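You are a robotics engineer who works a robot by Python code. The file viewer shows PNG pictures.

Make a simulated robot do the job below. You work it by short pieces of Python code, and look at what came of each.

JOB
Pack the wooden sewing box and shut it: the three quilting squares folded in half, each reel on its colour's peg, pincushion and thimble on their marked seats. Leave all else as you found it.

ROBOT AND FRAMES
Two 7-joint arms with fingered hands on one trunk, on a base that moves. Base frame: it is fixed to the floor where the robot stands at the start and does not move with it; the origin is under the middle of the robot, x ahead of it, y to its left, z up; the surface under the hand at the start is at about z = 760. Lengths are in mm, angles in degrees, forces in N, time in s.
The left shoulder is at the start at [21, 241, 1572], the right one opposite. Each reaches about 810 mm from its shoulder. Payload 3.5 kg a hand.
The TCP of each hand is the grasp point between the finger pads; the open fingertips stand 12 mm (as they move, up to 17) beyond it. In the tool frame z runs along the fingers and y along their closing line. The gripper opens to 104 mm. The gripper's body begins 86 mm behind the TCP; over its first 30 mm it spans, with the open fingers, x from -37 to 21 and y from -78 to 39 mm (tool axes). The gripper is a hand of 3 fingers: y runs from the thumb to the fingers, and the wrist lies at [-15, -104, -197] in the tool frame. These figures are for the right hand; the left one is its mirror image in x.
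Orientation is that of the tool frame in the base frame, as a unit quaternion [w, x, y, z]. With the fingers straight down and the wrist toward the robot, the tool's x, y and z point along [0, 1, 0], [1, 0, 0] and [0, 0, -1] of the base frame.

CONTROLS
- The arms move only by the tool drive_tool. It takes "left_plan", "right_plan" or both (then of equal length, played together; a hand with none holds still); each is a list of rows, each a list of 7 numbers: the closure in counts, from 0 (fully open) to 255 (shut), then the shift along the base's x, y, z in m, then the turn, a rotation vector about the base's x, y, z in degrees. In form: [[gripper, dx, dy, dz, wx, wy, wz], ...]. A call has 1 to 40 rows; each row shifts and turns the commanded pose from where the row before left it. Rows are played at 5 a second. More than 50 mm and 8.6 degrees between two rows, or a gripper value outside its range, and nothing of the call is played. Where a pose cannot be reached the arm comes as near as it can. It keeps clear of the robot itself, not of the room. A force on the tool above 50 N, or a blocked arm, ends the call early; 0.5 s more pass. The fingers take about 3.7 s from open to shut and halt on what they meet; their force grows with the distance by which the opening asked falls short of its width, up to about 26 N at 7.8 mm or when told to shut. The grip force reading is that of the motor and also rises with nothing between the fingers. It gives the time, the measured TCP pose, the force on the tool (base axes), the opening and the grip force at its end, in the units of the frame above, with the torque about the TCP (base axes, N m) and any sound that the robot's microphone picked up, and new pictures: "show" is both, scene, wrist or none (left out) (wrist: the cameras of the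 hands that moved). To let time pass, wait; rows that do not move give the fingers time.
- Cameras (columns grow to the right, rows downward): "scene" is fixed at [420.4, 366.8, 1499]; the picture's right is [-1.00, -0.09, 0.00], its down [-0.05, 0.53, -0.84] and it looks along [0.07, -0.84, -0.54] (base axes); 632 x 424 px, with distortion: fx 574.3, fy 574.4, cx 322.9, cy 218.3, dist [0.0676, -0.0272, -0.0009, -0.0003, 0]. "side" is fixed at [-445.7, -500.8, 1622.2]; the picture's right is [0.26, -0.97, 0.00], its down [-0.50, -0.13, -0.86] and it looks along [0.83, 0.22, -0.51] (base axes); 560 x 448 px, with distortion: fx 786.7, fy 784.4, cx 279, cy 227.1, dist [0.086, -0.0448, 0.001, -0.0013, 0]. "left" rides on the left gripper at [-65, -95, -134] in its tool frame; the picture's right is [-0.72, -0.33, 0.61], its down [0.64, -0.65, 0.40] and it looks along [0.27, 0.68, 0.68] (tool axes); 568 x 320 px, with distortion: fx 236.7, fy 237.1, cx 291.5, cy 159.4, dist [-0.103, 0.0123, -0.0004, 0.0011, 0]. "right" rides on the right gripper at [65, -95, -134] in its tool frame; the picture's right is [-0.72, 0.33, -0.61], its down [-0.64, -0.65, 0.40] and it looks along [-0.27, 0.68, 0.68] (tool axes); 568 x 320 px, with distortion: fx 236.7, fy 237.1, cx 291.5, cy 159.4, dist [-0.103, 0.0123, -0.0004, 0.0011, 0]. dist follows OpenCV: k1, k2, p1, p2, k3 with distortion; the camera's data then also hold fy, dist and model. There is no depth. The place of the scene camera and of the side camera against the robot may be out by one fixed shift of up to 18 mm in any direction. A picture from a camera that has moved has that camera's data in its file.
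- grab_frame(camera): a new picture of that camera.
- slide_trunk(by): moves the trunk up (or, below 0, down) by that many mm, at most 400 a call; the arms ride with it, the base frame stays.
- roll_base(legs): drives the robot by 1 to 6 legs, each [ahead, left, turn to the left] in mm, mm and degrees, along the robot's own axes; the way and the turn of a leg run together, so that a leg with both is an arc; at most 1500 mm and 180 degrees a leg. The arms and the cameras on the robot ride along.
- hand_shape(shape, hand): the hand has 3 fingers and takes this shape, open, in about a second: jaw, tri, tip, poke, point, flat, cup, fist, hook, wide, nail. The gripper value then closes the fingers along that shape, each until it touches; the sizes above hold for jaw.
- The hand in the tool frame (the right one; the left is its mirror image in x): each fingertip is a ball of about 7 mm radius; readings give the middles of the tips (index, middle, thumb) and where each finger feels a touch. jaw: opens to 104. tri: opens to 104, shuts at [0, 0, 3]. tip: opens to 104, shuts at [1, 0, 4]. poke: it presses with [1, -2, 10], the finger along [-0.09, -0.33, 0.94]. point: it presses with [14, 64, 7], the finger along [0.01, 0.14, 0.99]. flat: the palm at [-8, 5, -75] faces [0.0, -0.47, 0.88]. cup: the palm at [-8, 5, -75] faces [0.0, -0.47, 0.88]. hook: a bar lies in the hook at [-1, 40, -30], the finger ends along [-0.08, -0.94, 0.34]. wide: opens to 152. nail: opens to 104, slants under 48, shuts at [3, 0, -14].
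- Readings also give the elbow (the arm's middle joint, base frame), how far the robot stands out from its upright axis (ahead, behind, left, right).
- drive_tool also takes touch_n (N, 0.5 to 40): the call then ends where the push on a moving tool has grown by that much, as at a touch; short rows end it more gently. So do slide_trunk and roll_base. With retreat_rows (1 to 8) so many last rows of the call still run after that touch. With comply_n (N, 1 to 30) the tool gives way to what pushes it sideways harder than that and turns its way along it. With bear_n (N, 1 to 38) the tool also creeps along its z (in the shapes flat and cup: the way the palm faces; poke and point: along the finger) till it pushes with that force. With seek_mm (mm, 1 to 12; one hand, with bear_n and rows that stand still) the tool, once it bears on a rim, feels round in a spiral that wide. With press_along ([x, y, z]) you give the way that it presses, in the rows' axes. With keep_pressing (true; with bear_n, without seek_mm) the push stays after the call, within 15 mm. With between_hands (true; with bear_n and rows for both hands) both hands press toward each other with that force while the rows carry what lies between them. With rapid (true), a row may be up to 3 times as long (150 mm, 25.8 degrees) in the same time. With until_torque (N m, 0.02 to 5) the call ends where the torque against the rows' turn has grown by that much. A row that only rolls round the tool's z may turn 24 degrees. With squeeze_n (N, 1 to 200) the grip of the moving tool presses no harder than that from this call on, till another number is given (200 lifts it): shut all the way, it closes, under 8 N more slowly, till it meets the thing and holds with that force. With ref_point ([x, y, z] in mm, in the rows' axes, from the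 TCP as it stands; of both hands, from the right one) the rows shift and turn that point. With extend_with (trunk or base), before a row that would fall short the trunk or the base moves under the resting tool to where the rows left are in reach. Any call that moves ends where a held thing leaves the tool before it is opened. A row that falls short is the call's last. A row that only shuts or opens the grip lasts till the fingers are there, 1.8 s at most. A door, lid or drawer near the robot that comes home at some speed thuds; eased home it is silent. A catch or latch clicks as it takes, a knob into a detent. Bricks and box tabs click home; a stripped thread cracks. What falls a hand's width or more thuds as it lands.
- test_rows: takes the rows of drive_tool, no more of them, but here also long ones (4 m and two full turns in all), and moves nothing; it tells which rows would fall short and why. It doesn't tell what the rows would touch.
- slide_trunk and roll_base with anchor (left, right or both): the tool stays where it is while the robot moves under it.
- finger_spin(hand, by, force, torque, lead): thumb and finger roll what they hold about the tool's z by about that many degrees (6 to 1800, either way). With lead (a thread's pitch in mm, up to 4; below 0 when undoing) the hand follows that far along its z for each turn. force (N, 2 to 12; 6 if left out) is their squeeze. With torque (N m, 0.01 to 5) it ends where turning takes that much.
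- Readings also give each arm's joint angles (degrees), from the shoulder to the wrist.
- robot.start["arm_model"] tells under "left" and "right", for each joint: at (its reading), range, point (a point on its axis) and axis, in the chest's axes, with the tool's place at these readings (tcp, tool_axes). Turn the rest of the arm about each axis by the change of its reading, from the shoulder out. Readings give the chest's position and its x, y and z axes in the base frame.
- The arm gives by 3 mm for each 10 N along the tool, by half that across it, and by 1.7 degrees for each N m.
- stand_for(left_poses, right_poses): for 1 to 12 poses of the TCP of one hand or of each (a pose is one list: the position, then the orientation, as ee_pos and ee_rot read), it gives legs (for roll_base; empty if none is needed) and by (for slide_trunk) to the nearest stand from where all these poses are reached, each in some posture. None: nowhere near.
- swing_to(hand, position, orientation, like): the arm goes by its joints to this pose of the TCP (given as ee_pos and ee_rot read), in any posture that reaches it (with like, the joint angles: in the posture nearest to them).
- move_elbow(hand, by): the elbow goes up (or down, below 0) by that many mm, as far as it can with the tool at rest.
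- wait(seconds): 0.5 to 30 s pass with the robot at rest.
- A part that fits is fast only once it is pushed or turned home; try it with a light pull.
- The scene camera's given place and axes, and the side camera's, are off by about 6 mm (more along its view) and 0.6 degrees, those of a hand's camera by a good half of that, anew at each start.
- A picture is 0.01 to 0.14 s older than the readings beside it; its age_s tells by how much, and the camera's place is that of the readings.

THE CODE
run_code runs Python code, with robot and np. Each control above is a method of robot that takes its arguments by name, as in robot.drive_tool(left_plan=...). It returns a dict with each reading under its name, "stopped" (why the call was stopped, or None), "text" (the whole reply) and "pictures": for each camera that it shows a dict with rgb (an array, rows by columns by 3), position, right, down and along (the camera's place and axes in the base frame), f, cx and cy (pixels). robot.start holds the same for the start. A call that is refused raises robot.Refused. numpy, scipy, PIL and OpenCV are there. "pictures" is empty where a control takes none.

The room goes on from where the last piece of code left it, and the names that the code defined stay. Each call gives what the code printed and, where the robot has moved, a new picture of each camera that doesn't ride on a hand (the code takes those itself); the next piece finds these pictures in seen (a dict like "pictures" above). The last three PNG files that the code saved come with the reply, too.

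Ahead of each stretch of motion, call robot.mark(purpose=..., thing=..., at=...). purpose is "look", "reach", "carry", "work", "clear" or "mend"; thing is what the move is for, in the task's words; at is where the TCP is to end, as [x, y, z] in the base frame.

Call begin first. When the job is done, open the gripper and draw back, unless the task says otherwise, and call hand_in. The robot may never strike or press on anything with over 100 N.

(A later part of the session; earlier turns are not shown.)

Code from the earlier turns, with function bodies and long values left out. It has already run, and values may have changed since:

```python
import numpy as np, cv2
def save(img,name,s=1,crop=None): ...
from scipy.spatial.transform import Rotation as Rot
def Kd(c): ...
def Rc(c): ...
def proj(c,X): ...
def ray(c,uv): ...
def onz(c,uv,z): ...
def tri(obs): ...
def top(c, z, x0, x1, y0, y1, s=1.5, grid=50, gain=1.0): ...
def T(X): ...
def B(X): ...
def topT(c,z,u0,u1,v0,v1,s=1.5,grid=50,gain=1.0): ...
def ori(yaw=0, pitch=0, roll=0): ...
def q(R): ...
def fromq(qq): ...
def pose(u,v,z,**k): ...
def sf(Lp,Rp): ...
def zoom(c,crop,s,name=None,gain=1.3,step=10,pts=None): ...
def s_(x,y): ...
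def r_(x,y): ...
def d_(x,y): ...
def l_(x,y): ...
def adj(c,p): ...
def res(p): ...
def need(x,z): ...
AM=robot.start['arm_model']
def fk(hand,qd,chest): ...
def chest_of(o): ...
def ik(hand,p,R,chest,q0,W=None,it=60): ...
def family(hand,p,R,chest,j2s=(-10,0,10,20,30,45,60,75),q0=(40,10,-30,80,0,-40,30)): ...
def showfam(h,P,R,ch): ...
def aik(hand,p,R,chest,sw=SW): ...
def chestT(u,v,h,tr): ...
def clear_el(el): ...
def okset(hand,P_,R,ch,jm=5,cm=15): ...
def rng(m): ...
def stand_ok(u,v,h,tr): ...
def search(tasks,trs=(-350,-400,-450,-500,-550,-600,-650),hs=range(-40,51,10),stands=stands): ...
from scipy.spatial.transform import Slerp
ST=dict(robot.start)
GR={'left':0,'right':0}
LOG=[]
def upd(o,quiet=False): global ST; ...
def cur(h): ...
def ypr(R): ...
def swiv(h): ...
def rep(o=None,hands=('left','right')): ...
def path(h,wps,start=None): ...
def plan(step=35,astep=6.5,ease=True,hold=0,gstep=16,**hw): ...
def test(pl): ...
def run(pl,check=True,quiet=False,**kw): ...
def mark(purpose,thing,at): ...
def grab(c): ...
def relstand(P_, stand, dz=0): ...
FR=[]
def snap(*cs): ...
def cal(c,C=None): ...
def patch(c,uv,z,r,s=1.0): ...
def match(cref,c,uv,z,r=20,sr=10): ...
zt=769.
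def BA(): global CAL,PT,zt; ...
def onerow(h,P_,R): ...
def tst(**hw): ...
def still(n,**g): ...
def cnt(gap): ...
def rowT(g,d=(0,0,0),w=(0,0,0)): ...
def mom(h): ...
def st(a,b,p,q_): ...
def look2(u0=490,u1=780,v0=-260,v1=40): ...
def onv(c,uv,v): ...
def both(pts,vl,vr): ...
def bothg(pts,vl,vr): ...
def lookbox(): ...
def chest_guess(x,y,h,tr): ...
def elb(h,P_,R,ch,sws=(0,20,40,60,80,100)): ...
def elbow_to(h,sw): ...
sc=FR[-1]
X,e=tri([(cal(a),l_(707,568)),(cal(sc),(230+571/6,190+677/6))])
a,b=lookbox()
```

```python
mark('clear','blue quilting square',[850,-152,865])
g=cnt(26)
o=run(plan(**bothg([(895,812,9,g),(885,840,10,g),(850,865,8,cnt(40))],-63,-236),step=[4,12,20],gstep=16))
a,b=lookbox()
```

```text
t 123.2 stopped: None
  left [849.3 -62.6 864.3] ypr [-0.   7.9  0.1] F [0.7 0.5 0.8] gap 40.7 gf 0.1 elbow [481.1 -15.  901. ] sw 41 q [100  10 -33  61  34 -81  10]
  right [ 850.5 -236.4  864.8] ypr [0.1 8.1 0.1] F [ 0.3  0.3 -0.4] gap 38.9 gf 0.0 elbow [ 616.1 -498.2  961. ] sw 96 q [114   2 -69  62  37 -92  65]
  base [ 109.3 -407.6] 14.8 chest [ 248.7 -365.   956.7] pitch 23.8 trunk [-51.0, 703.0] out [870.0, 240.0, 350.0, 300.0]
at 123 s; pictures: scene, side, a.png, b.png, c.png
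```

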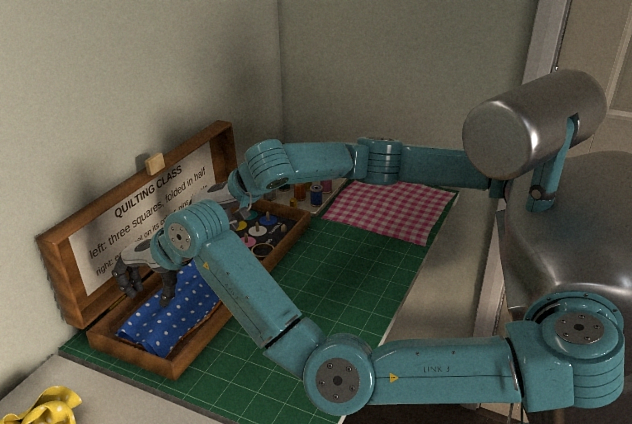

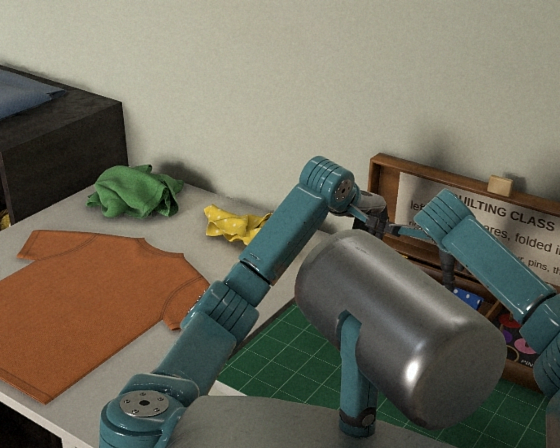

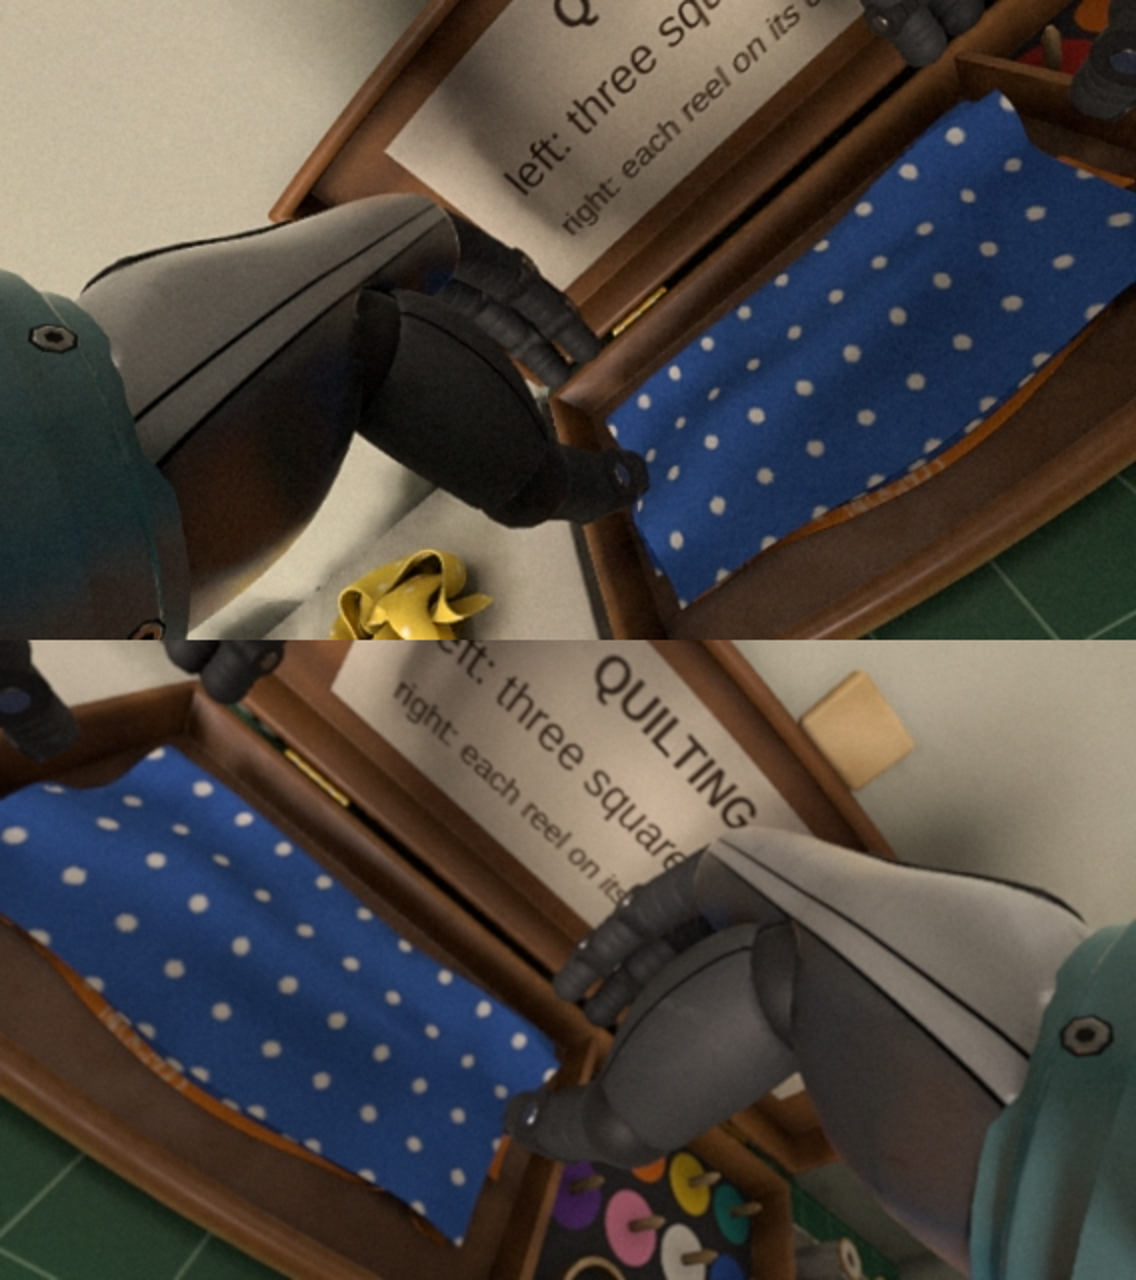

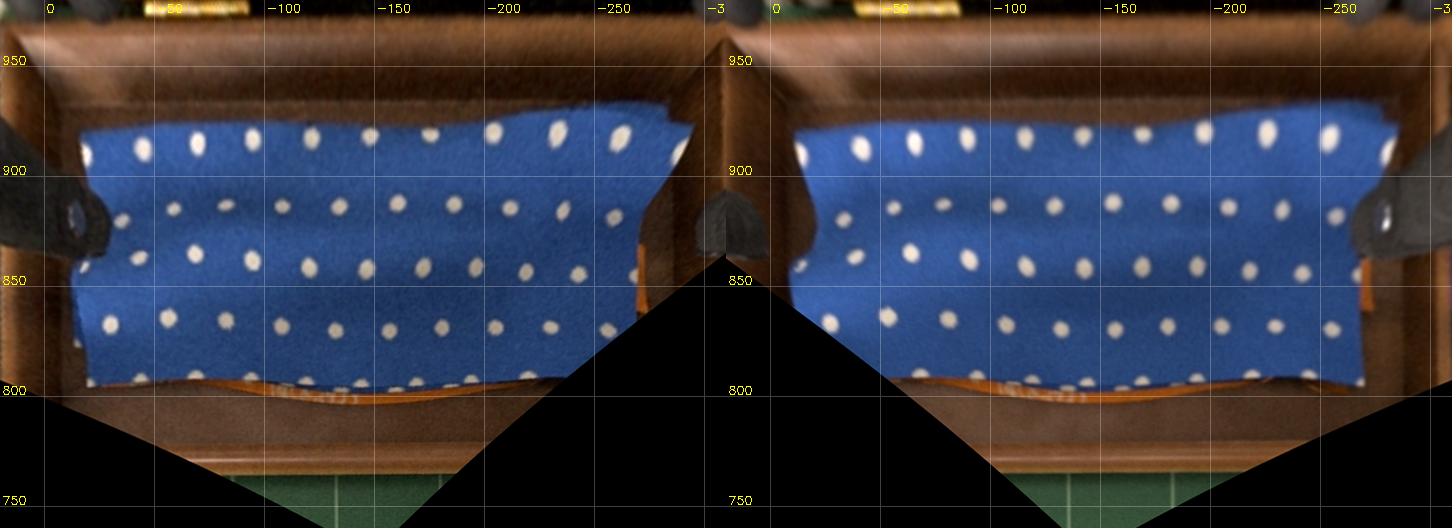

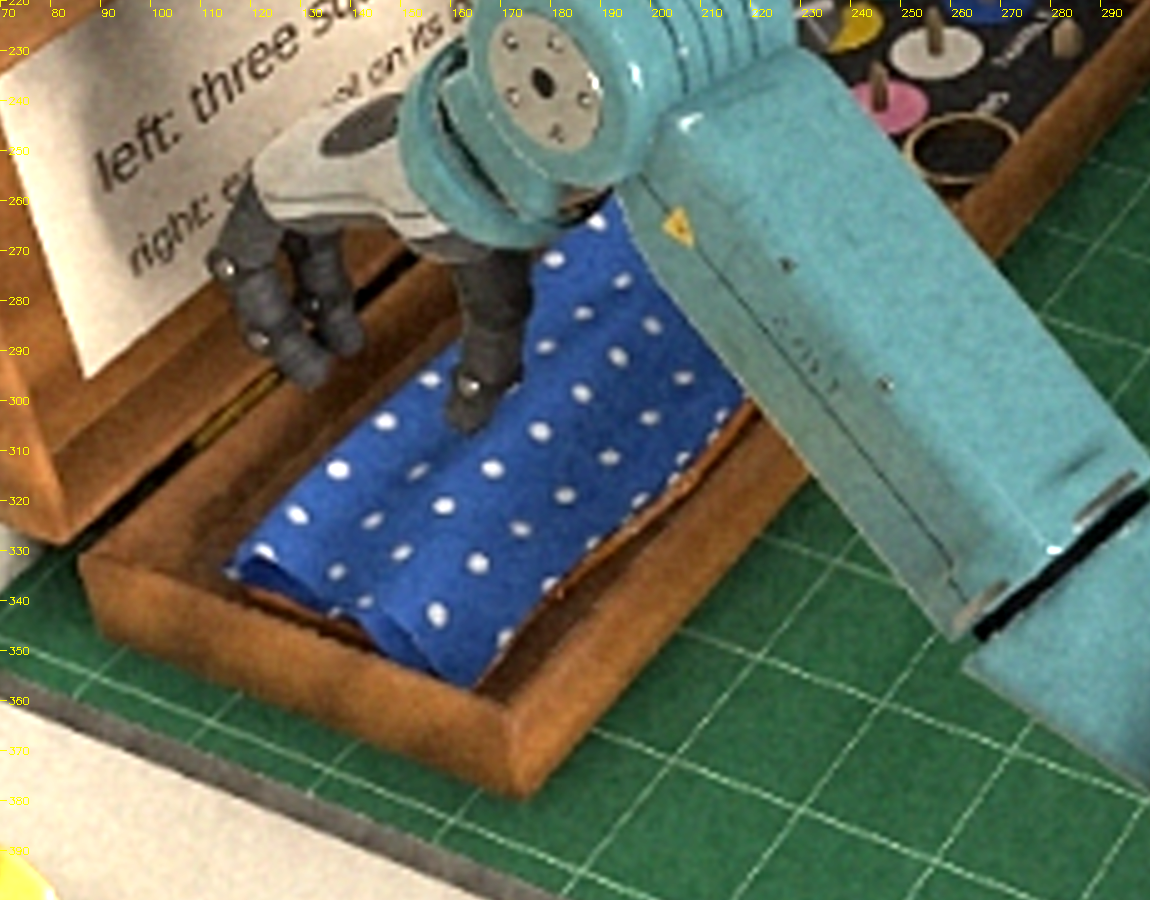

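```python
ims=[grab('scene')['rgb'].astype(float) for _ in range(5)]
sc=dict(FR[-1]); sc['rgb']=np.mean(ims,0).astype(np.uint8)
save(zoom(sc,(105,305,175,365),14,gain=2.4,step=5),'b.png')
ch=chestT(109.3,-407.6,14.8,-380)
for yw in (0,-15): elb('right',[635,-562,772],ori(yaw=yw),ch,(-10,0,10,20,30,40))
elb('right',[635,-517,772],ori(),ch,(0,10,20,30,40)); elb('left',[635,-343,772],ori(),ch,(20,30,40,50,60))
mark('reach','pink quilting square',[636,-562,775])
o=run(plan(left=[([800,-85,878],ori(pitch=6),cnt(46)),([745,-125,885],ori(pitch=5),cnt(46))],right=[([800,-268,878],ori(pitch=6),cnt(60)),([745,-330,885],ori(pitch=5),cnt(85))],step=28,gstep=25))
o=upd(robot.slide_trunk(by=235,anchor='both'))
elb('right',T(cur('right')[0]),cur('right')[1],chest_of(ST),(-10,0,10,20,30))
save(topT(cal(snap('scene')),zt,480,790,-820,-400,2.4,gain=1.6),'a.png')
```

```text
right [635, -562, 772] -10:[ 262 -586  890] m17 0:[ 267 -625  888] m25 10:[ 276 -663  893] m31 20:[ 288 -699  902] m31 30:[ 303 -732  917] m31 40:[ 322 -761  936] m31
right [635, -562, 772] -10:[ 263 -575  891] m15 0:[ 270 -613  889] m23 10:[ 281 -650  892] m31 20:[ 295 -685  900] m31 30:[ 313 -717  914] m30 40:[ 333 -745  932] m30
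right [635, -517, 772] 0:[ 272 -605  889] m22 10:[ 285 -641  892] m30 20:[ 301 -676  899] m33 30:[ 320 -707  912] m33 40:[ 341 -734  930] m33
left [635, -343, 772] 20:[ 279 -208  942] m7 30:[ 291 -185  946] m12 40:[ 304 -164  954] m15 50:[ 318 -146  965] m18 60:[ 332 -131  980] m21
t 125.1 stopped: None
  left [ 745. -125.  885.] ypr [0.2 4.9 0.1] F [0.1 0.5 0.7] gap 47.2 gf 0.2 elbow [467.1  -3.1 867. ] sw 51 q [  93   13  -33   94   35 -105   26]
  right [ 744.1 -329.4  884.7] ypr [-0.1  5.   0.2] F [0.6 0.4 0. ] gap 87.3 gf 0.1 elbow [ 627.8 -613.3  991. ] sw 110 q [ 121   24  -75  104   57 -106   85]
  base [ 109.4 -407.6] 14.8 chest [ 248.7 -365.   956.9] pitch 23.8 trunk [-51.0, 703.0] out [750.0, 240.0, 360.0, 400.0]
t 129.3 stopped: None
  left [ 745.7 -125.5  884.6] ypr [0.2 4.9 0.1] F [0.2 0.4 0.6] gap 47.2 gf 0.0 elbow [ 354.4  -50.2 1037. ] sw 46 q [ 64  11 -44  62  29 -62  19]
  right [ 744.6 -329.2  884. ] ypr [-0.1  4.8  0. ] F [-0.2  0.2  0.2] gap 87.5 gf 0.1 elbow [ 533.8 -604.3 1125.9] sw 98 q [ 86  18 -94  78  38 -74  87]
  base [ 109.4 -407.6] 14.8 chest [ 156.7 -389.8 1191.9] pitch 8.0 trunk [-286.0, 468.0] out [750.0, 240.0, 350.0, 370.0]
right [ 744.6 -329.2  884. ] -10:[ 383 -453  980] m0 0:[ 398 -476  974] m5 10:[ 413 -499  972] m11 20:[ 430 -521  975] m17 30:[ 447 -542  983] m22
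at 129 s; pictures: scene, side, b.png, a.png
```

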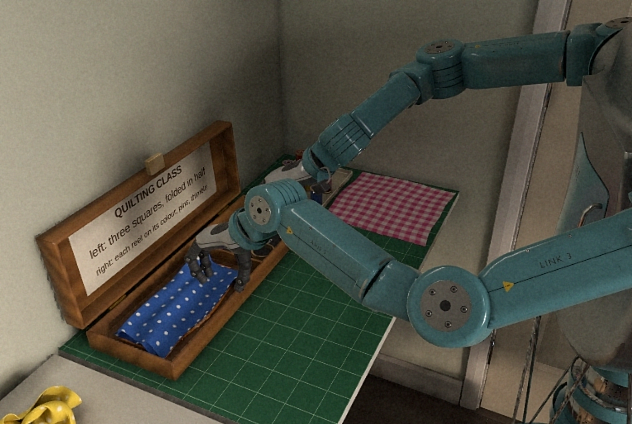

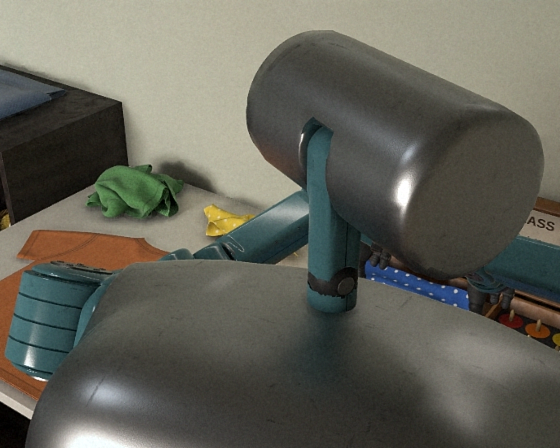

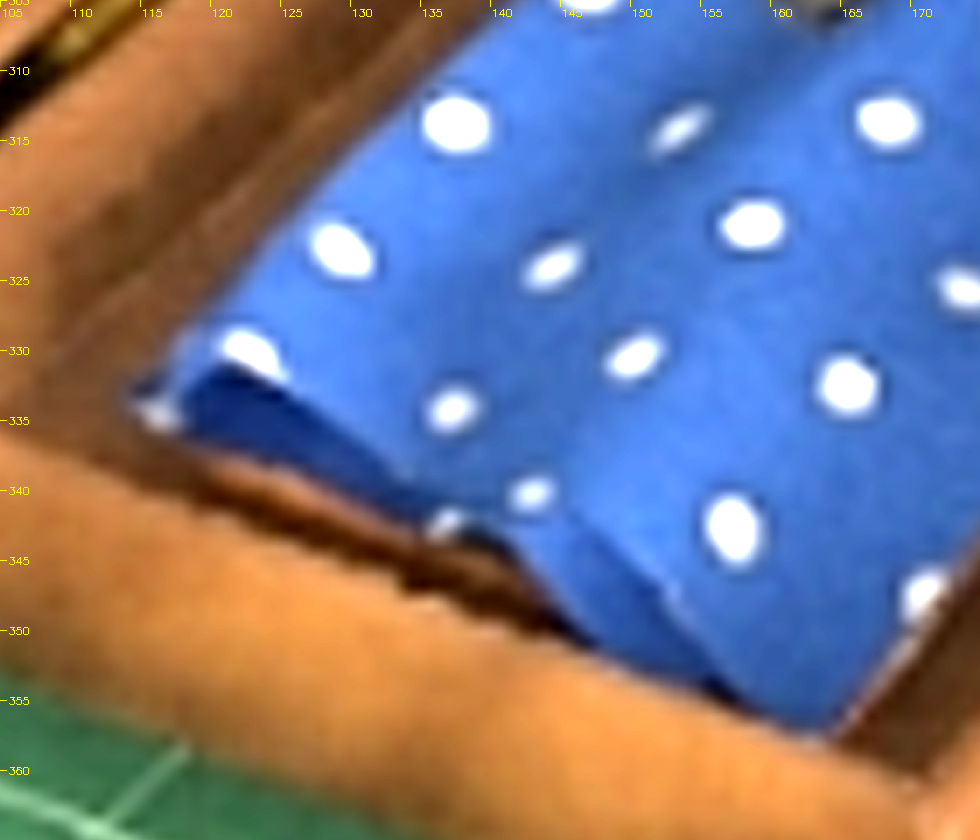

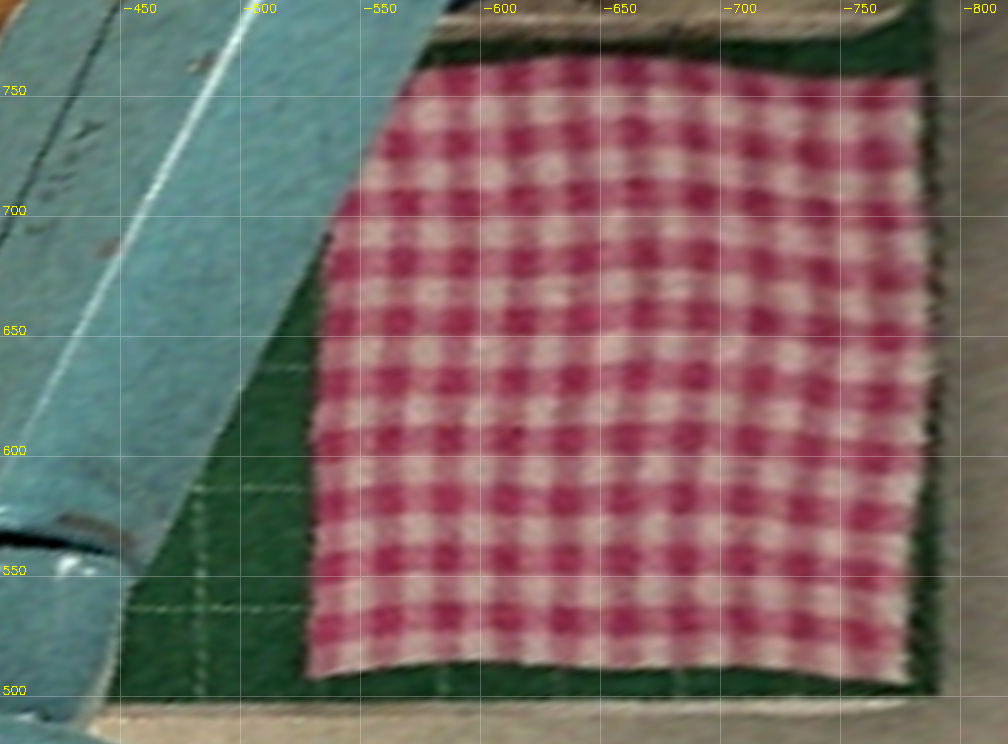

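```python
o=upd(robot.move_elbow(hand='right',by=-155.))
o=run(plan(left=[([690,-145,860],ori(pitch=2))],right=[([675,-475,845],ori(pitch=1),cnt(95))],step=28))
```

```text
t 131.4 stopped: None
  left [ 745.8 -125.6  885.5] ypr [0.2 4.9 0.1] F [0.3 0.6 0.3] gap 47.2 gf 0.1 elbow [ 354.1  -49.2 1036. ] sw 46 q [ 64  11 -44  62  29 -62  19]
  right [ 744.8 -329.5  884.4] ypr [-0.1  4.7  0.1] F [ 0.4 -0.1 -0.2] gap 87.5 gf 0.0 elbow [ 428.9 -519.5  975. ] sw 19 q [ 47  -6 -24  78 -16 -84  38]
  base [ 109.4 -407.6] 14.8 chest [ 156.7 -389.9 1191.6] pitch 8.0 trunk [-286.0, 468.0] out [750.0, 240.0, 350.0, 300.0]
t 133.3 stopped: None
  left [ 689.8 -145.1  860.2] ypr [-0.2  2.2 -0.1] F [0.3 0.2 0.7] gap 47.2 gf 0.1 elbow [ 319.4  -33.4 1002. ] sw 47 q [ 55  16 -45  79  26 -69  25]
  right [ 675.1 -475.   844.6] ypr [-0.1  1.1 -0.1] F [ 0.5 -0.1  0.2] gap 95.0 gf 0.0 elbow [ 392.8 -684.2  937. ] sw 35 q [ 31  23 -28 109   5 -90  45]
  base [ 109.3 -407.6] 14.8 chest [ 156.6 -389.8 1191.8] pitch 8.0 trunk [-286.0, 468.0] out [700.0, 240.0, 380.0, 420.0]
at 133 s; pictures: scene, side
```

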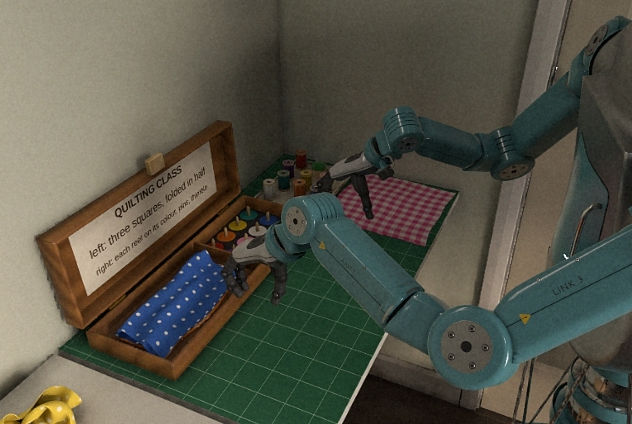

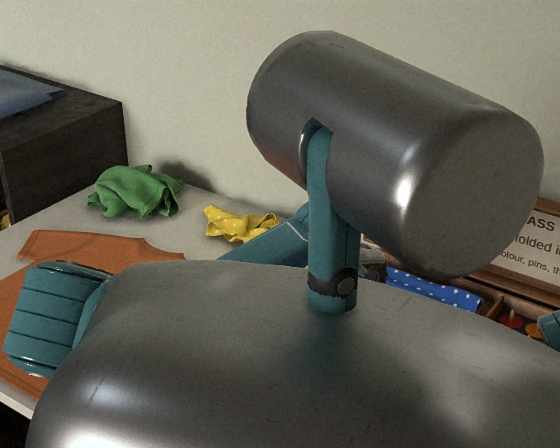

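```python
def sim(h,q0,p0,R0,wps,ch,W=None,n=12):
    qd=np.array(q0,float); out=[]
    for p1,R1 in wps:
        sl=Slerp([0,1],Rot.concatenate([R0,R1]))
        for t in np.linspace(0,1,n+1)[1:]:
            qd,e,pts=ik(h,p0+(p1-p0)*t,sl(t),ch,qd,W=W,it=8); out.append((qd.copy(),T(pts[3]),e))
        p0,R0=p1,R1
    return out
data=[]
for s0,s1 in zip(LOG[:-1],LOG[1:]):
    if np.linalg.norm(np.array(s0['chest position'])-s1['chest position'])>5: continue
    for h in('left','right'):
        p0,p1=np.array(s0[h+'_ee_pos']),np.array(s1[h+'_ee_pos'])
        if np.linalg.norm(p1-p0)>90:
            o=sim(h,s0[h+'_joint angles'],p0,fromq(s0[h+'_ee_rot']),[(p1,fromq(s1[h+'_ee_rot']))],chest_of(s1))
            print(s1['t'],h,'pred',o[-1][1].round(),'real',T(s1[h+'_elbow']).round(),'dq',np.round(np.array(s1[h+'_joint angles'])-o[-1][0]))
```

```text
14.1 left pred [249.   2. 968.] real [249.   2. 968.] dq [-0.  0.  0.  0.  0.  0. -0.]
14.1 right pred [ 392. -463.  980.] real [ 444. -482. 1013.] dq [ 13.   8. -26.  -0.  26.  -1.  16.]
48.4 left pred [270.  13. 990.] real [270.  13. 990.] dq [ 0. -0.  0. -0. -0. -0. -0.]
48.4 right pred [ 491. -495. 1076.] real [ 494. -495. 1085.] dq [ 2.  0. -3.  0.  3.  1.  2.]
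51.7 left pred [ 349.  -44. 1034.] real [ 350.  -44. 1034.] dq [ 0. -0.  0. -0. -0. -0. -0.]
51.7 right pred [ 503. -500. 1100.] real [ 502. -500. 1098.] dq [-1. -0.  2. -0. -1. -0. -1.]
60.9 left pred [498. -62. 923.] real [497. -59. 924.] dq [ 0.  1. -3.  0.  3.  0.  1.]
60.9 right pred [ 608. -477.  936.] real [ 610. -479.  944.] dq [ 2.  1. -5. -0.  5.  2.  2.]
72.2 left pred [472.  -1. 886.] real [472.  -2. 886.] dq [-0. -0.  0. -0. -0. -0. -0.]
72.2 right pred [ 620. -517.  986.] real [ 620. -517.  987.] dq [-0. -0. -0.  0. -0.  0.  0.]
77.6 left pred [455.  -5. 833.] real [456.  -6. 831.] dq [-0. -0.  1.  0. -0. -0. -1.]
77.6 right pred [ 623. -522.  938.] real [ 623. -522.  940.] dq [ 0.  0. -1.  0.  1.  0.  0.]
82.8 left pred [471. -15. 862.] real [467.  -1. 872.] dq [ 2.  3. -4.  0.  5.  2.  3.]
82.8 right pred [ 630. -574.  972.] real [ 626. -584. 1005.] dq [ 7.  2. -9.  0.  8.  7.  5.]
90.1 left pred [333. -82. 994.] real [333. -82. 993.] dq [-0. -0.  0. -0. -0. -0. -0.]
90.1 right pred [ 406. -622.  938.] real [ 424. -643.  952.] dq [ 4.  5. -7.  0.  6.  0.  7.]
92.1 left pred [ 311. -120.  963.] real [ 311. -122.  962.] dq [-0. -0.  0.  0. -0. -0. -0.]
92.1 right pred [ 368. -712.  933.] real [ 366. -709.  931.] dq [-1. -1.  1.  0. -0. -0. -1.]
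107.9 left pred [ 338. -104.  992.] real [ 337. -107.  990.] dq [-1. -1.  1. -0. -1. -0. -1.]
107.9 right pred [ 386. -632.  926.] real [ 384. -630.  925.] dq [-0. -1.  0.  0. -0.  0. -0.]
111.7 left pred [ 336.  -19. 1034.] real [ 336.  -21. 1033.] dq [-0. -0.  0.  0. -0. -0. -0.]
111.7 right pred [ 440. -465. 1023.] real [ 481. -498. 1055.] dq [ 10.  10. -25.  -0.  24.  -1.  15.]
120.7 left pred [496. -52. 922.] real [496. -52. 922.] dq [-0. -0.  0. -0. -0. -0. -0.]
120.7 right pred [ 602. -465.  924.] real [ 606. -472.  939.] dq [  4.   2. -11.   0.  10.   2.   4.]
125.1 left pred [467.  -2. 867.] real [467.  -3. 867.] dq [-0. -0.  0.  0. -0. -0. -0.]
125.1 right pred [ 632. -596.  948.] real [ 628. -613.  991.] dq [ 10.   3. -12.  -0.  10.   8.   7.]
133.3 right pred [ 361. -629.  912.] real [ 393. -684.  937.] dq [  5.  13. -13.  -0.  10.   0.  15.]
at 133 s; pictures: none, as the robot has not moved
```

```python
def pred(h,wps,q0=None,ch=None,start=None):
    p0,R0=cur(h) if start is None else start
    o=sim(h,ST[h+'_joint angles'] if q0 is None else q0,p0,R0,[(B(w[0]),w[1]) for w in wps],chest_of(ST) if ch is None else ch)
    E=np.array([x[1] for x in o]); Q=np.array([x[0] for x in o]); rg=np.array(AM[h]['range'])
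    print(h,'elbow end',E[-1].round(),'min v',E[:,1].min(),'min z',E[:,2].min(),'q end',Q[-1].round(),'joint margin',np.minimum(Q-rg[:,0],rg[:,1]-Q).min(0).round(),'err',round(max(x[2] for x in o),1))
    return Q[-1]
o=elbow_to('right',10)
wp=[([650,-545,815],ori(pitch=0)),([637,-558,779],ori(pitch=-.5))]
qq=pred('right',wp)
```

```text
elbow by -29.6697137622823 margin [25.32035139]
t 134.3 stopped: None
  left [ 690.1 -145.   860.8] ypr [-0.2  2.2 -0.1] F [ 0.3 -0.3  0.7] gap 47.2 gf 0.1 elbow [ 319.7  -34.2 1003. ] sw 47 q [ 55  15 -45  79  26 -69  25]
  right [ 675.  -474.8  844.6] ypr [-0.1  1.1  0.1] F [ 0.3 -0.4  0. ] gap 95.0 gf 0.1 elbow [ 362.  -632.7  914. ] sw 18 q [ 25  10 -16 109  -4 -90  30]
  base [ 109.3 -407.6] 14.8 chest [ 156.2 -390.  1192.5] pitch 8.0 trunk [-286.0, 468.0] out [700.0, 240.0, 380.0, 350.0]
right elbow end [ 295. -698.  903.] min v -698.0 min z 903.4 q end [  9.  19.  -7. 113.   3. -79.  28.] joint margin [ 75.  34. 132.  29. 160.  25. 142.] err 0.0
at 134 s; pictures: scene, side
```

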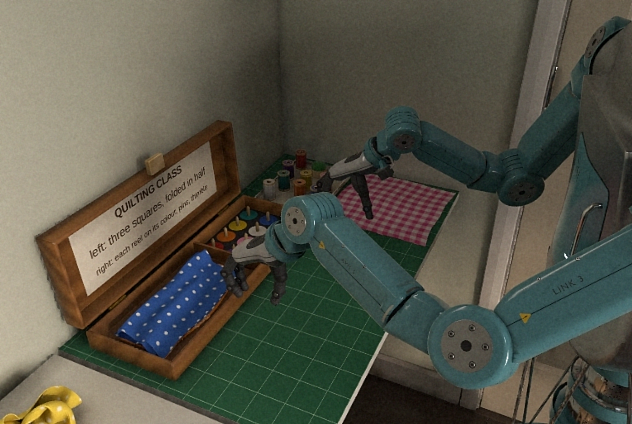

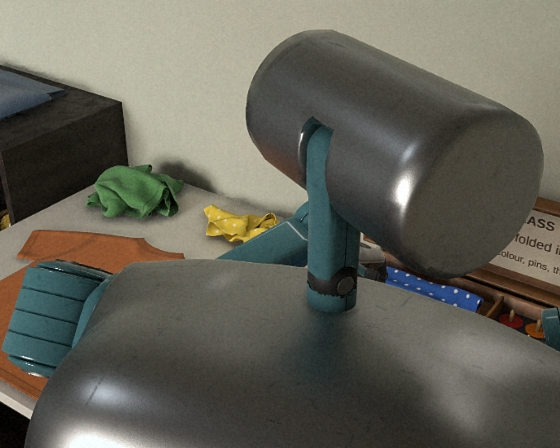

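```python
o=run(plan(right=wp,step=[24,12]))
g=GR['right']
mark('work','pink quilting square',[637,-335,772])
o=run({'right_plan':[rowT(g,(0,0,-4))]+[rowT(g)]*3},check=False,bear_n=10)
print(ST['right_fingertips'],mom('right'))
o=run({'right_plan':[rowT(g,(0,d,0)) for d in (6,12,16,16,12)]},check=False,bear_n=10)
print(ST['right_fingertips'],mom('right'))
b=snap('right'); save(b['rgb'],'a.png',2)
save(topT(cal(snap('scene')),zt,480,790,-820,-300,2.4,gain=1.6),'b.png')
```

```text
t 136.4 stopped: None
  left [ 690.  -144.6  860.3] ypr [-0.2  2.2 -0.1] F [0.5 0.1 0.5] gap 47.2 gf 0.0 elbow [ 319.4  -33.3 1002. ] sw 47 q [ 55  16 -45  79  26 -69  25]
  right [ 636.9 -558.   779. ] ypr [-0.1 -0.5 -0.2] F [ 0.1 -0.3 -0.3] gap 95.0 gf 0.0 elbow [ 297.5 -703.5  905. ] sw 22 q [  9  20  -8 113   3 -79  30]
  base [ 109.3 -407.6] 14.8 chest [ 156.5 -389.8 1191.8] pitch 8.0 trunk [-286.0, 468.0] out [700.0, 240.0, 380.0, 400.0]
t 137.8 stopped: None
  left [ 689.4 -144.5  860.5] ypr [-0.2  2.2 -0.1] F [ 0.2 -0.   0.8] gap 47.2 gf 0.0 elbow [ 319.4  -33.3 1002. ] sw 47 q [ 55  16 -45  79  26 -69  25]
  right [ 637.3 -558.7  771.3] ypr [-0.1  0.4 -0.3] F [-1.4 -0.5 10.2] gap 94.0 gf 0.1 elbow [ 293.4 -703.9  904. ] sw 22 q [  8  20  -9 112   2 -76  30]
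  base [ 109.3 -407.6] 14.8 chest [ 155.5 -389.6 1191.9] pitch 7.9 trunk [-286.0, 468.0] out [700.0, 240.0, 380.0, 400.0]
[[6.0, 55.3, 3.8], [-11.1, 54.0, 3.1], [0.0, -56.4, 3.2]] [ 0.01 -0.25 -0.01]
t 139.3 stopped: None
  left [ 689.5 -145.1  860.9] ypr [-0.2  2.2 -0. ] F [ 0.7 -0.1  0.6] gap 47.2 gf 0.0 elbow [ 319.7  -34.2 1002. ] sw 47 q [ 55  16 -45  79  26 -69  25]
  right [ 638.9 -500.4  771. ] ypr [-0.7  0.6 -0.7] F [ 0.3 -7.1  9. ] gap 92.7 gf 0.0 elbow [ 305.6 -658.9  897. ] sw 19 q [ 13  13 -15 109  -7 -79  33]
  base [ 109.3 -407.6] 14.8 chest [ 155.7 -390.4 1191.9] pitch 7.9 trunk [-286.0, 468.0] out [700.0, 240.0, 380.0, 360.0]
[[6.0, 55.3, 3.8], [-11.6, 58.5, 4.1], [0.5, -55.9, 1.3]] [-0.03 -0.33 -0.2 ]
at 139 s; pictures: scene, side, a.png, b.png
```

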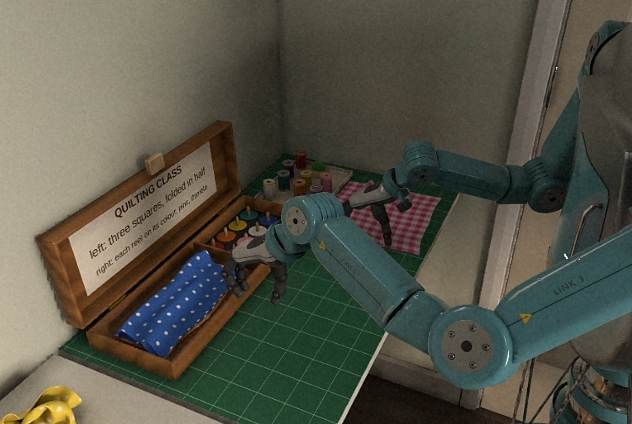

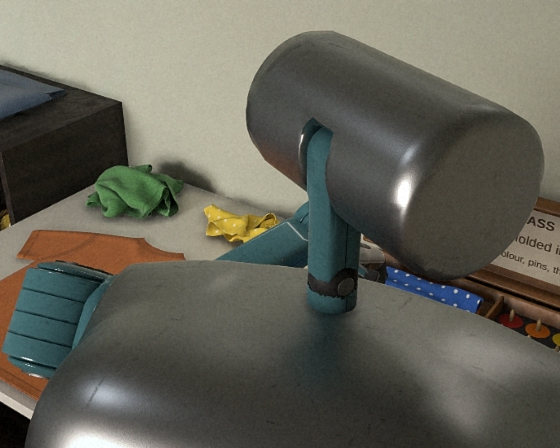

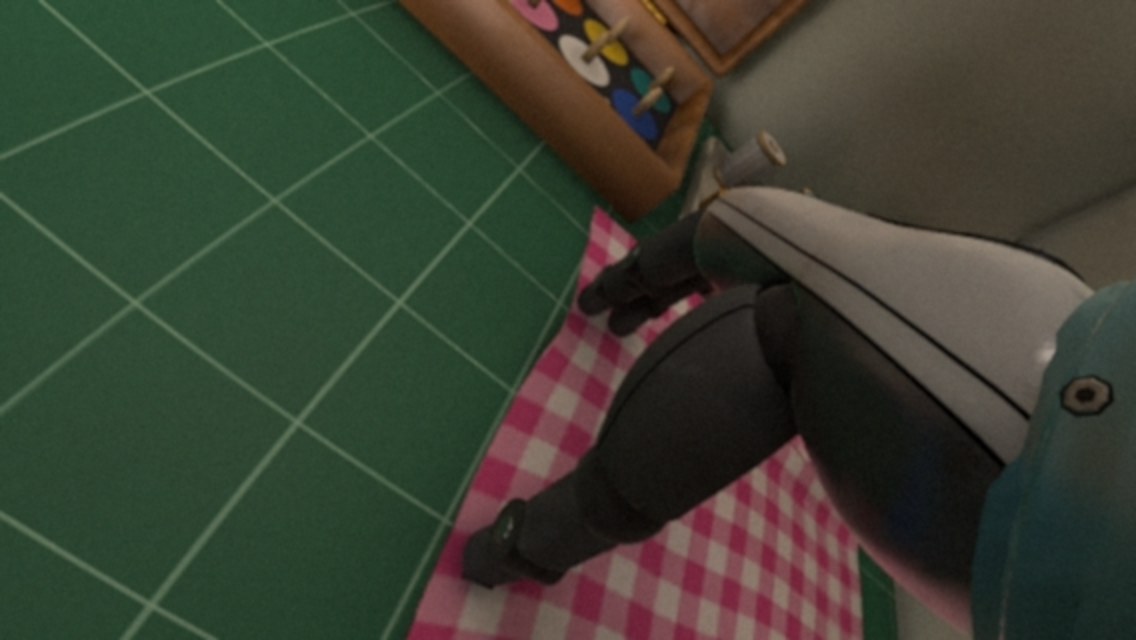

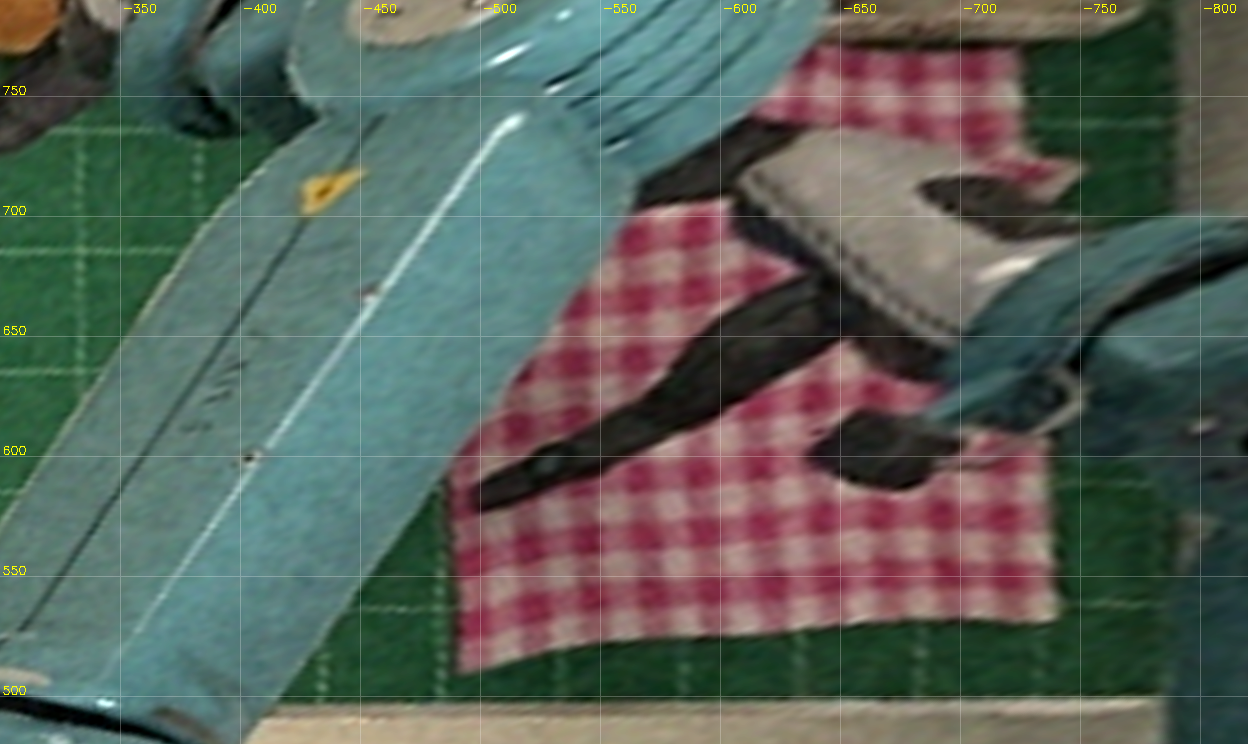

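```python
for h,tr in ((15,-380),(0,-380),(-10,-380),(-10,-450),(-20,-380),(-20,-450)):
    ch=chestT(109.3,-407.6,h,tr); print('heading',h,tr,'right shoulder',T(ch[0]+ch[1]@np.array([20,-241,0])))
    for vl in (-500,):
        elb('left',[640,vl,772],ori(yaw=-5),ch,(20,40,60,80,100)); elb('right',[640,vl-174,772],ori(yaw=-5),ch,(-10,0,10,20))
a=snap('left'); save(a['rgb'],'a.png',2)
save(zoom(snap('scene'),(300,150,480,290),7,gain=1.7),'b.png')
```

```text
heading 15 -380 right shoulder [ 237.9 -617.5 1189.7]
left [640, -500, 772] 20:[ 322 -311 1037] m-16 40:[ 331 -300 1040] m-13 60:[ 340 -292 1046] m-11 80:[ 349 -288 1056] m-10 100:[ 356 -287 1069] m-11
right [640, -674, 772] -10:[ 272 -629  889] m24 0:[ 266 -667  892] m31 10:[ 264 -705  901] m32 20:[ 267 -741  915] m32
heading 0 -380 right shoulder [ 179.2 -643.6 1189.7]
left [640, -500, 772] 20:[ 333 -285  959] m2 40:[ 364 -256  969] m9 60:[ 396 -235  991] m14 80:[ 424 -226 1024] m16 100:[ 446 -228 1062] m15
right [640, -674, 772] -10:[ 269 -626  901] m18 0:[ 264 -661  900] m25 10:[ 263 -696  903] m33 20:[ 265 -730  912] m40
heading -10 -380 right shoulder [ 137.2 -652.2 1189.7]
left [640, -500, 772] 20:[ 348 -273  932] m12 40:[ 390 -239  946] m21 60:[ 432 -217  976] m27 80:[ 468 -209 1017] m30 100:[ 494 -216 1065] m30
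right [640, -674, 772] -10:[ 266 -622  917] m12 0:[ 262 -653  914] m19 10:[ 260 -684  915] m26 20:[ 261 -715  921] m32
heading -10 -450 right shoulder [ 161.8 -656.5 1118.3]
left [640, -500, 772] 20:[ 365 -284  859] m10 40:[ 414 -243  874] m21 60:[ 462 -213  909] m21 80:[ 503 -198  960] m25 100:[ 531 -200 1019] m32
right [640, -674, 772] -10:[ 291 -617  847] m11 0:[ 287 -653  842] m18 10:[ 285 -689  844] m26 20:[ 285 -725  850] m29
heading -20 -380 right shoulder [  94.3 -653.3 1189.7]
left [640, -500, 772] 20:[ 366 -262  913] m21 40:[ 416 -226  932] m30 60:[ 465 -205  968] m30 80:[ 508 -202 1017] m33 100:[ 538 -215 1072] m39
right [640, -674, 772] -10:[ 263 -618  940] m5 0:[ 259 -644  936] m11 10:[ 257 -672  935] m17 20:[ 257 -698  938] m22
heading -20 -450 right shoulder [ 117.8 -661.8 1118.3]
left [640, -500, 772] 20:[ 387 -277  842] m19 40:[ 443 -235  863] m15 60:[ 497 -206  905] m16 80:[ 542 -196  962] m20 100:[ 572 -205 1029] m28
right [640, -674, 772] -10:[ 283 -609  870] m2 0:[ 279 -641  862] m9 10:[ 277 -674  861] m16 20:[ 277 -707  864] m22
at 139 s; pictures: a.png, b.png
```

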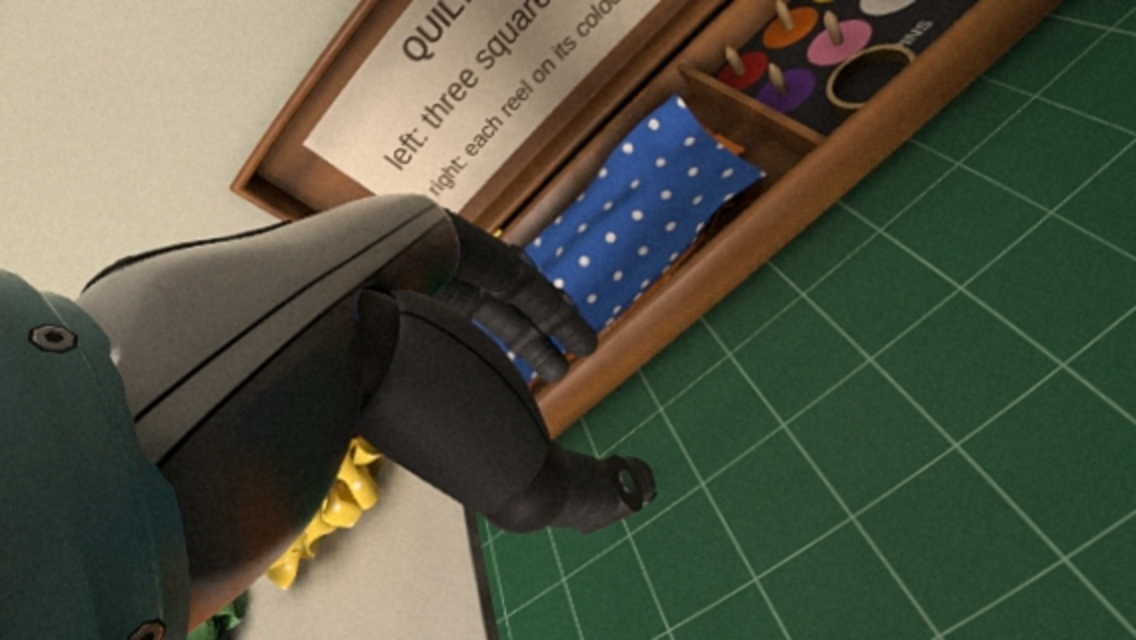

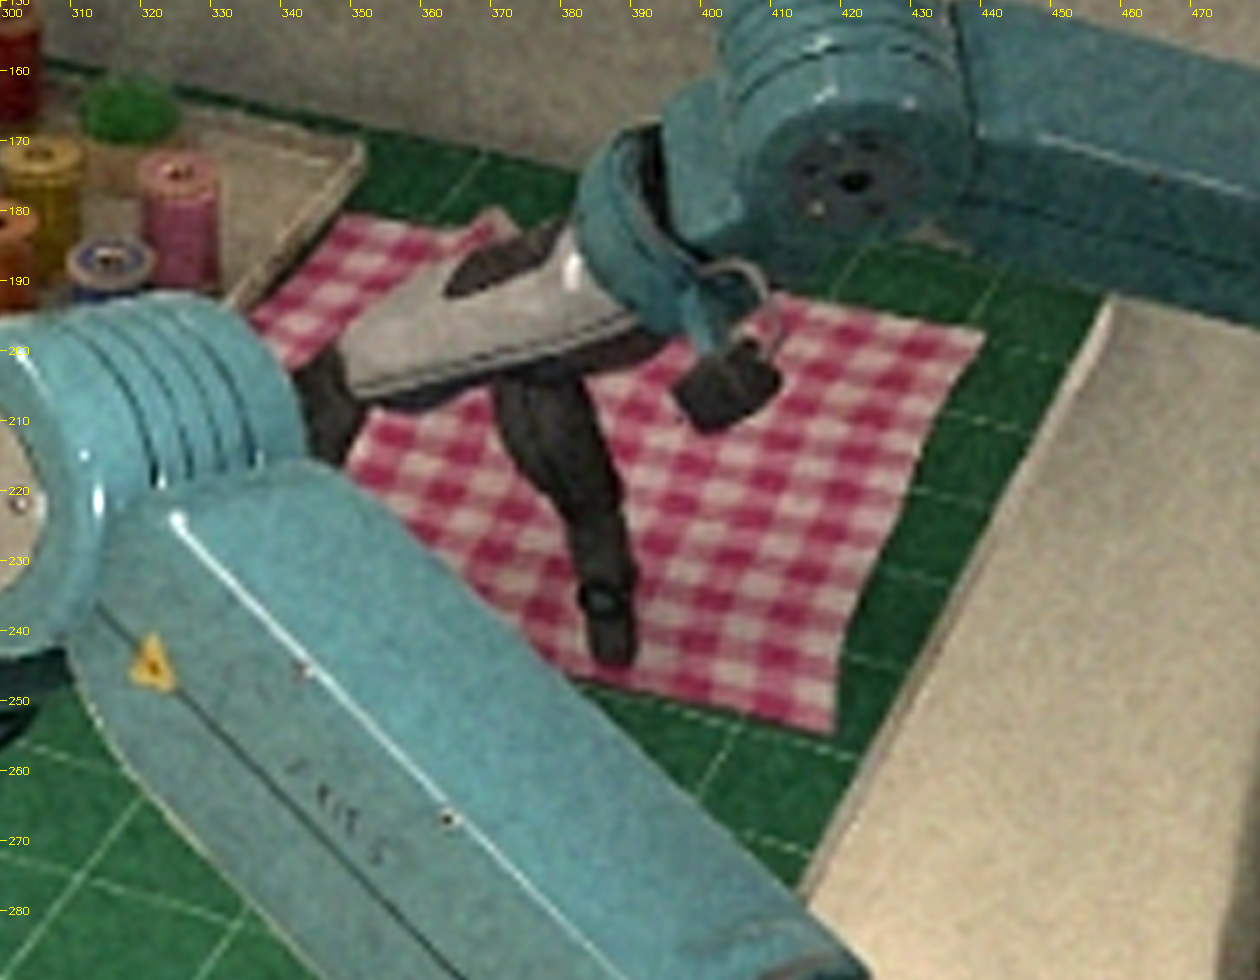

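```python
o=run({'right_plan':[rowT(g,(0,2,0),(0,-.8,0))]+[rowT(g,(-d*.25,d,0)) for d in (6,10,10,6)]},check=False,bear_n=8)
print(ST['right_fingertips'],mom('right'))
mark('reach','pink quilting square',[640,-590,850])
g=cnt(46)
p=T(cur('right')[0])
o=run(plan(right=[(p+[0,0,25],ori(pitch=1),GR['right']),([630,-470,860],ori(pitch=0),g)],left=[([685,-170,860],ori(pitch=1)),([660,-285,860],ori(pitch=0),g)],step=[14,28],gstep=25))
a,b=snap('left','right'); save(np.vstack([a['rgb'],b['rgb']]),'a.png',2)
save(topT(cal(snap('scene')),zt,480,790,-820,-300,2.4,gain=1.6),'b.png')
```

```text
t 140.8 stopped: None
  left [ 689.7 -144.8  860.7] ypr [-0.2  2.2 -0. ] F [ 0.4 -0.4  0.8] gap 47.2 gf 0.2 elbow [ 319.4  -33.3 1002. ] sw 47 q [ 55  16 -45  79  26 -69  25]
  right [ 630.8 -464.7  771.5] ypr [ 0.1  0.9 -0.5] F [ 1.4 -5.9  7.8] gap 88.2 gf 0.0 elbow [ 304.9 -636.8  894. ] sw 17 q [ 14   9 -19 108 -12 -80  35]
  base [ 109.3 -407.6] 14.8 chest [ 156.1 -390.2 1191.9] pitch 8.0 trunk [-286.0, 468.0] out [700.0, 240.0, 380.0, 340.0]
[[6.0, 55.3, 3.8], [-11.2, 54.5, 4.8], [1.0, -52.2, 2.2]] [ 0.04 -0.04  0.08]
t 143.2 stopped: None
  left [ 660.3 -284.8  859.5] ypr [-0.1 -0.2  0.1] F [0.2 0.3 0.4] gap 47.2 gf 0.1 elbow [ 337.1 -109.9  990. ] sw 48 q [ 53   1 -52  82  14 -80  38]
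  right [ 628.3 -467.4  855.9] ypr [ 0.1 -0.3  0.1] F [ 0.8 -0.1  0.1] gap 48.2 gf 7.9 elbow [ 349.8 -645.8  909. ] sw 22 q [ 22  13 -20 119  -4 -98  35]
  base [ 109.3 -407.6] 14.8 chest [ 156.4 -389.7 1191.7] pitch 8.0 trunk [-286.0, 468.0] out [630.0, 240.0, 310.0, 360.0]
at 143 s; pictures: scene, side, a.png, b.png
```

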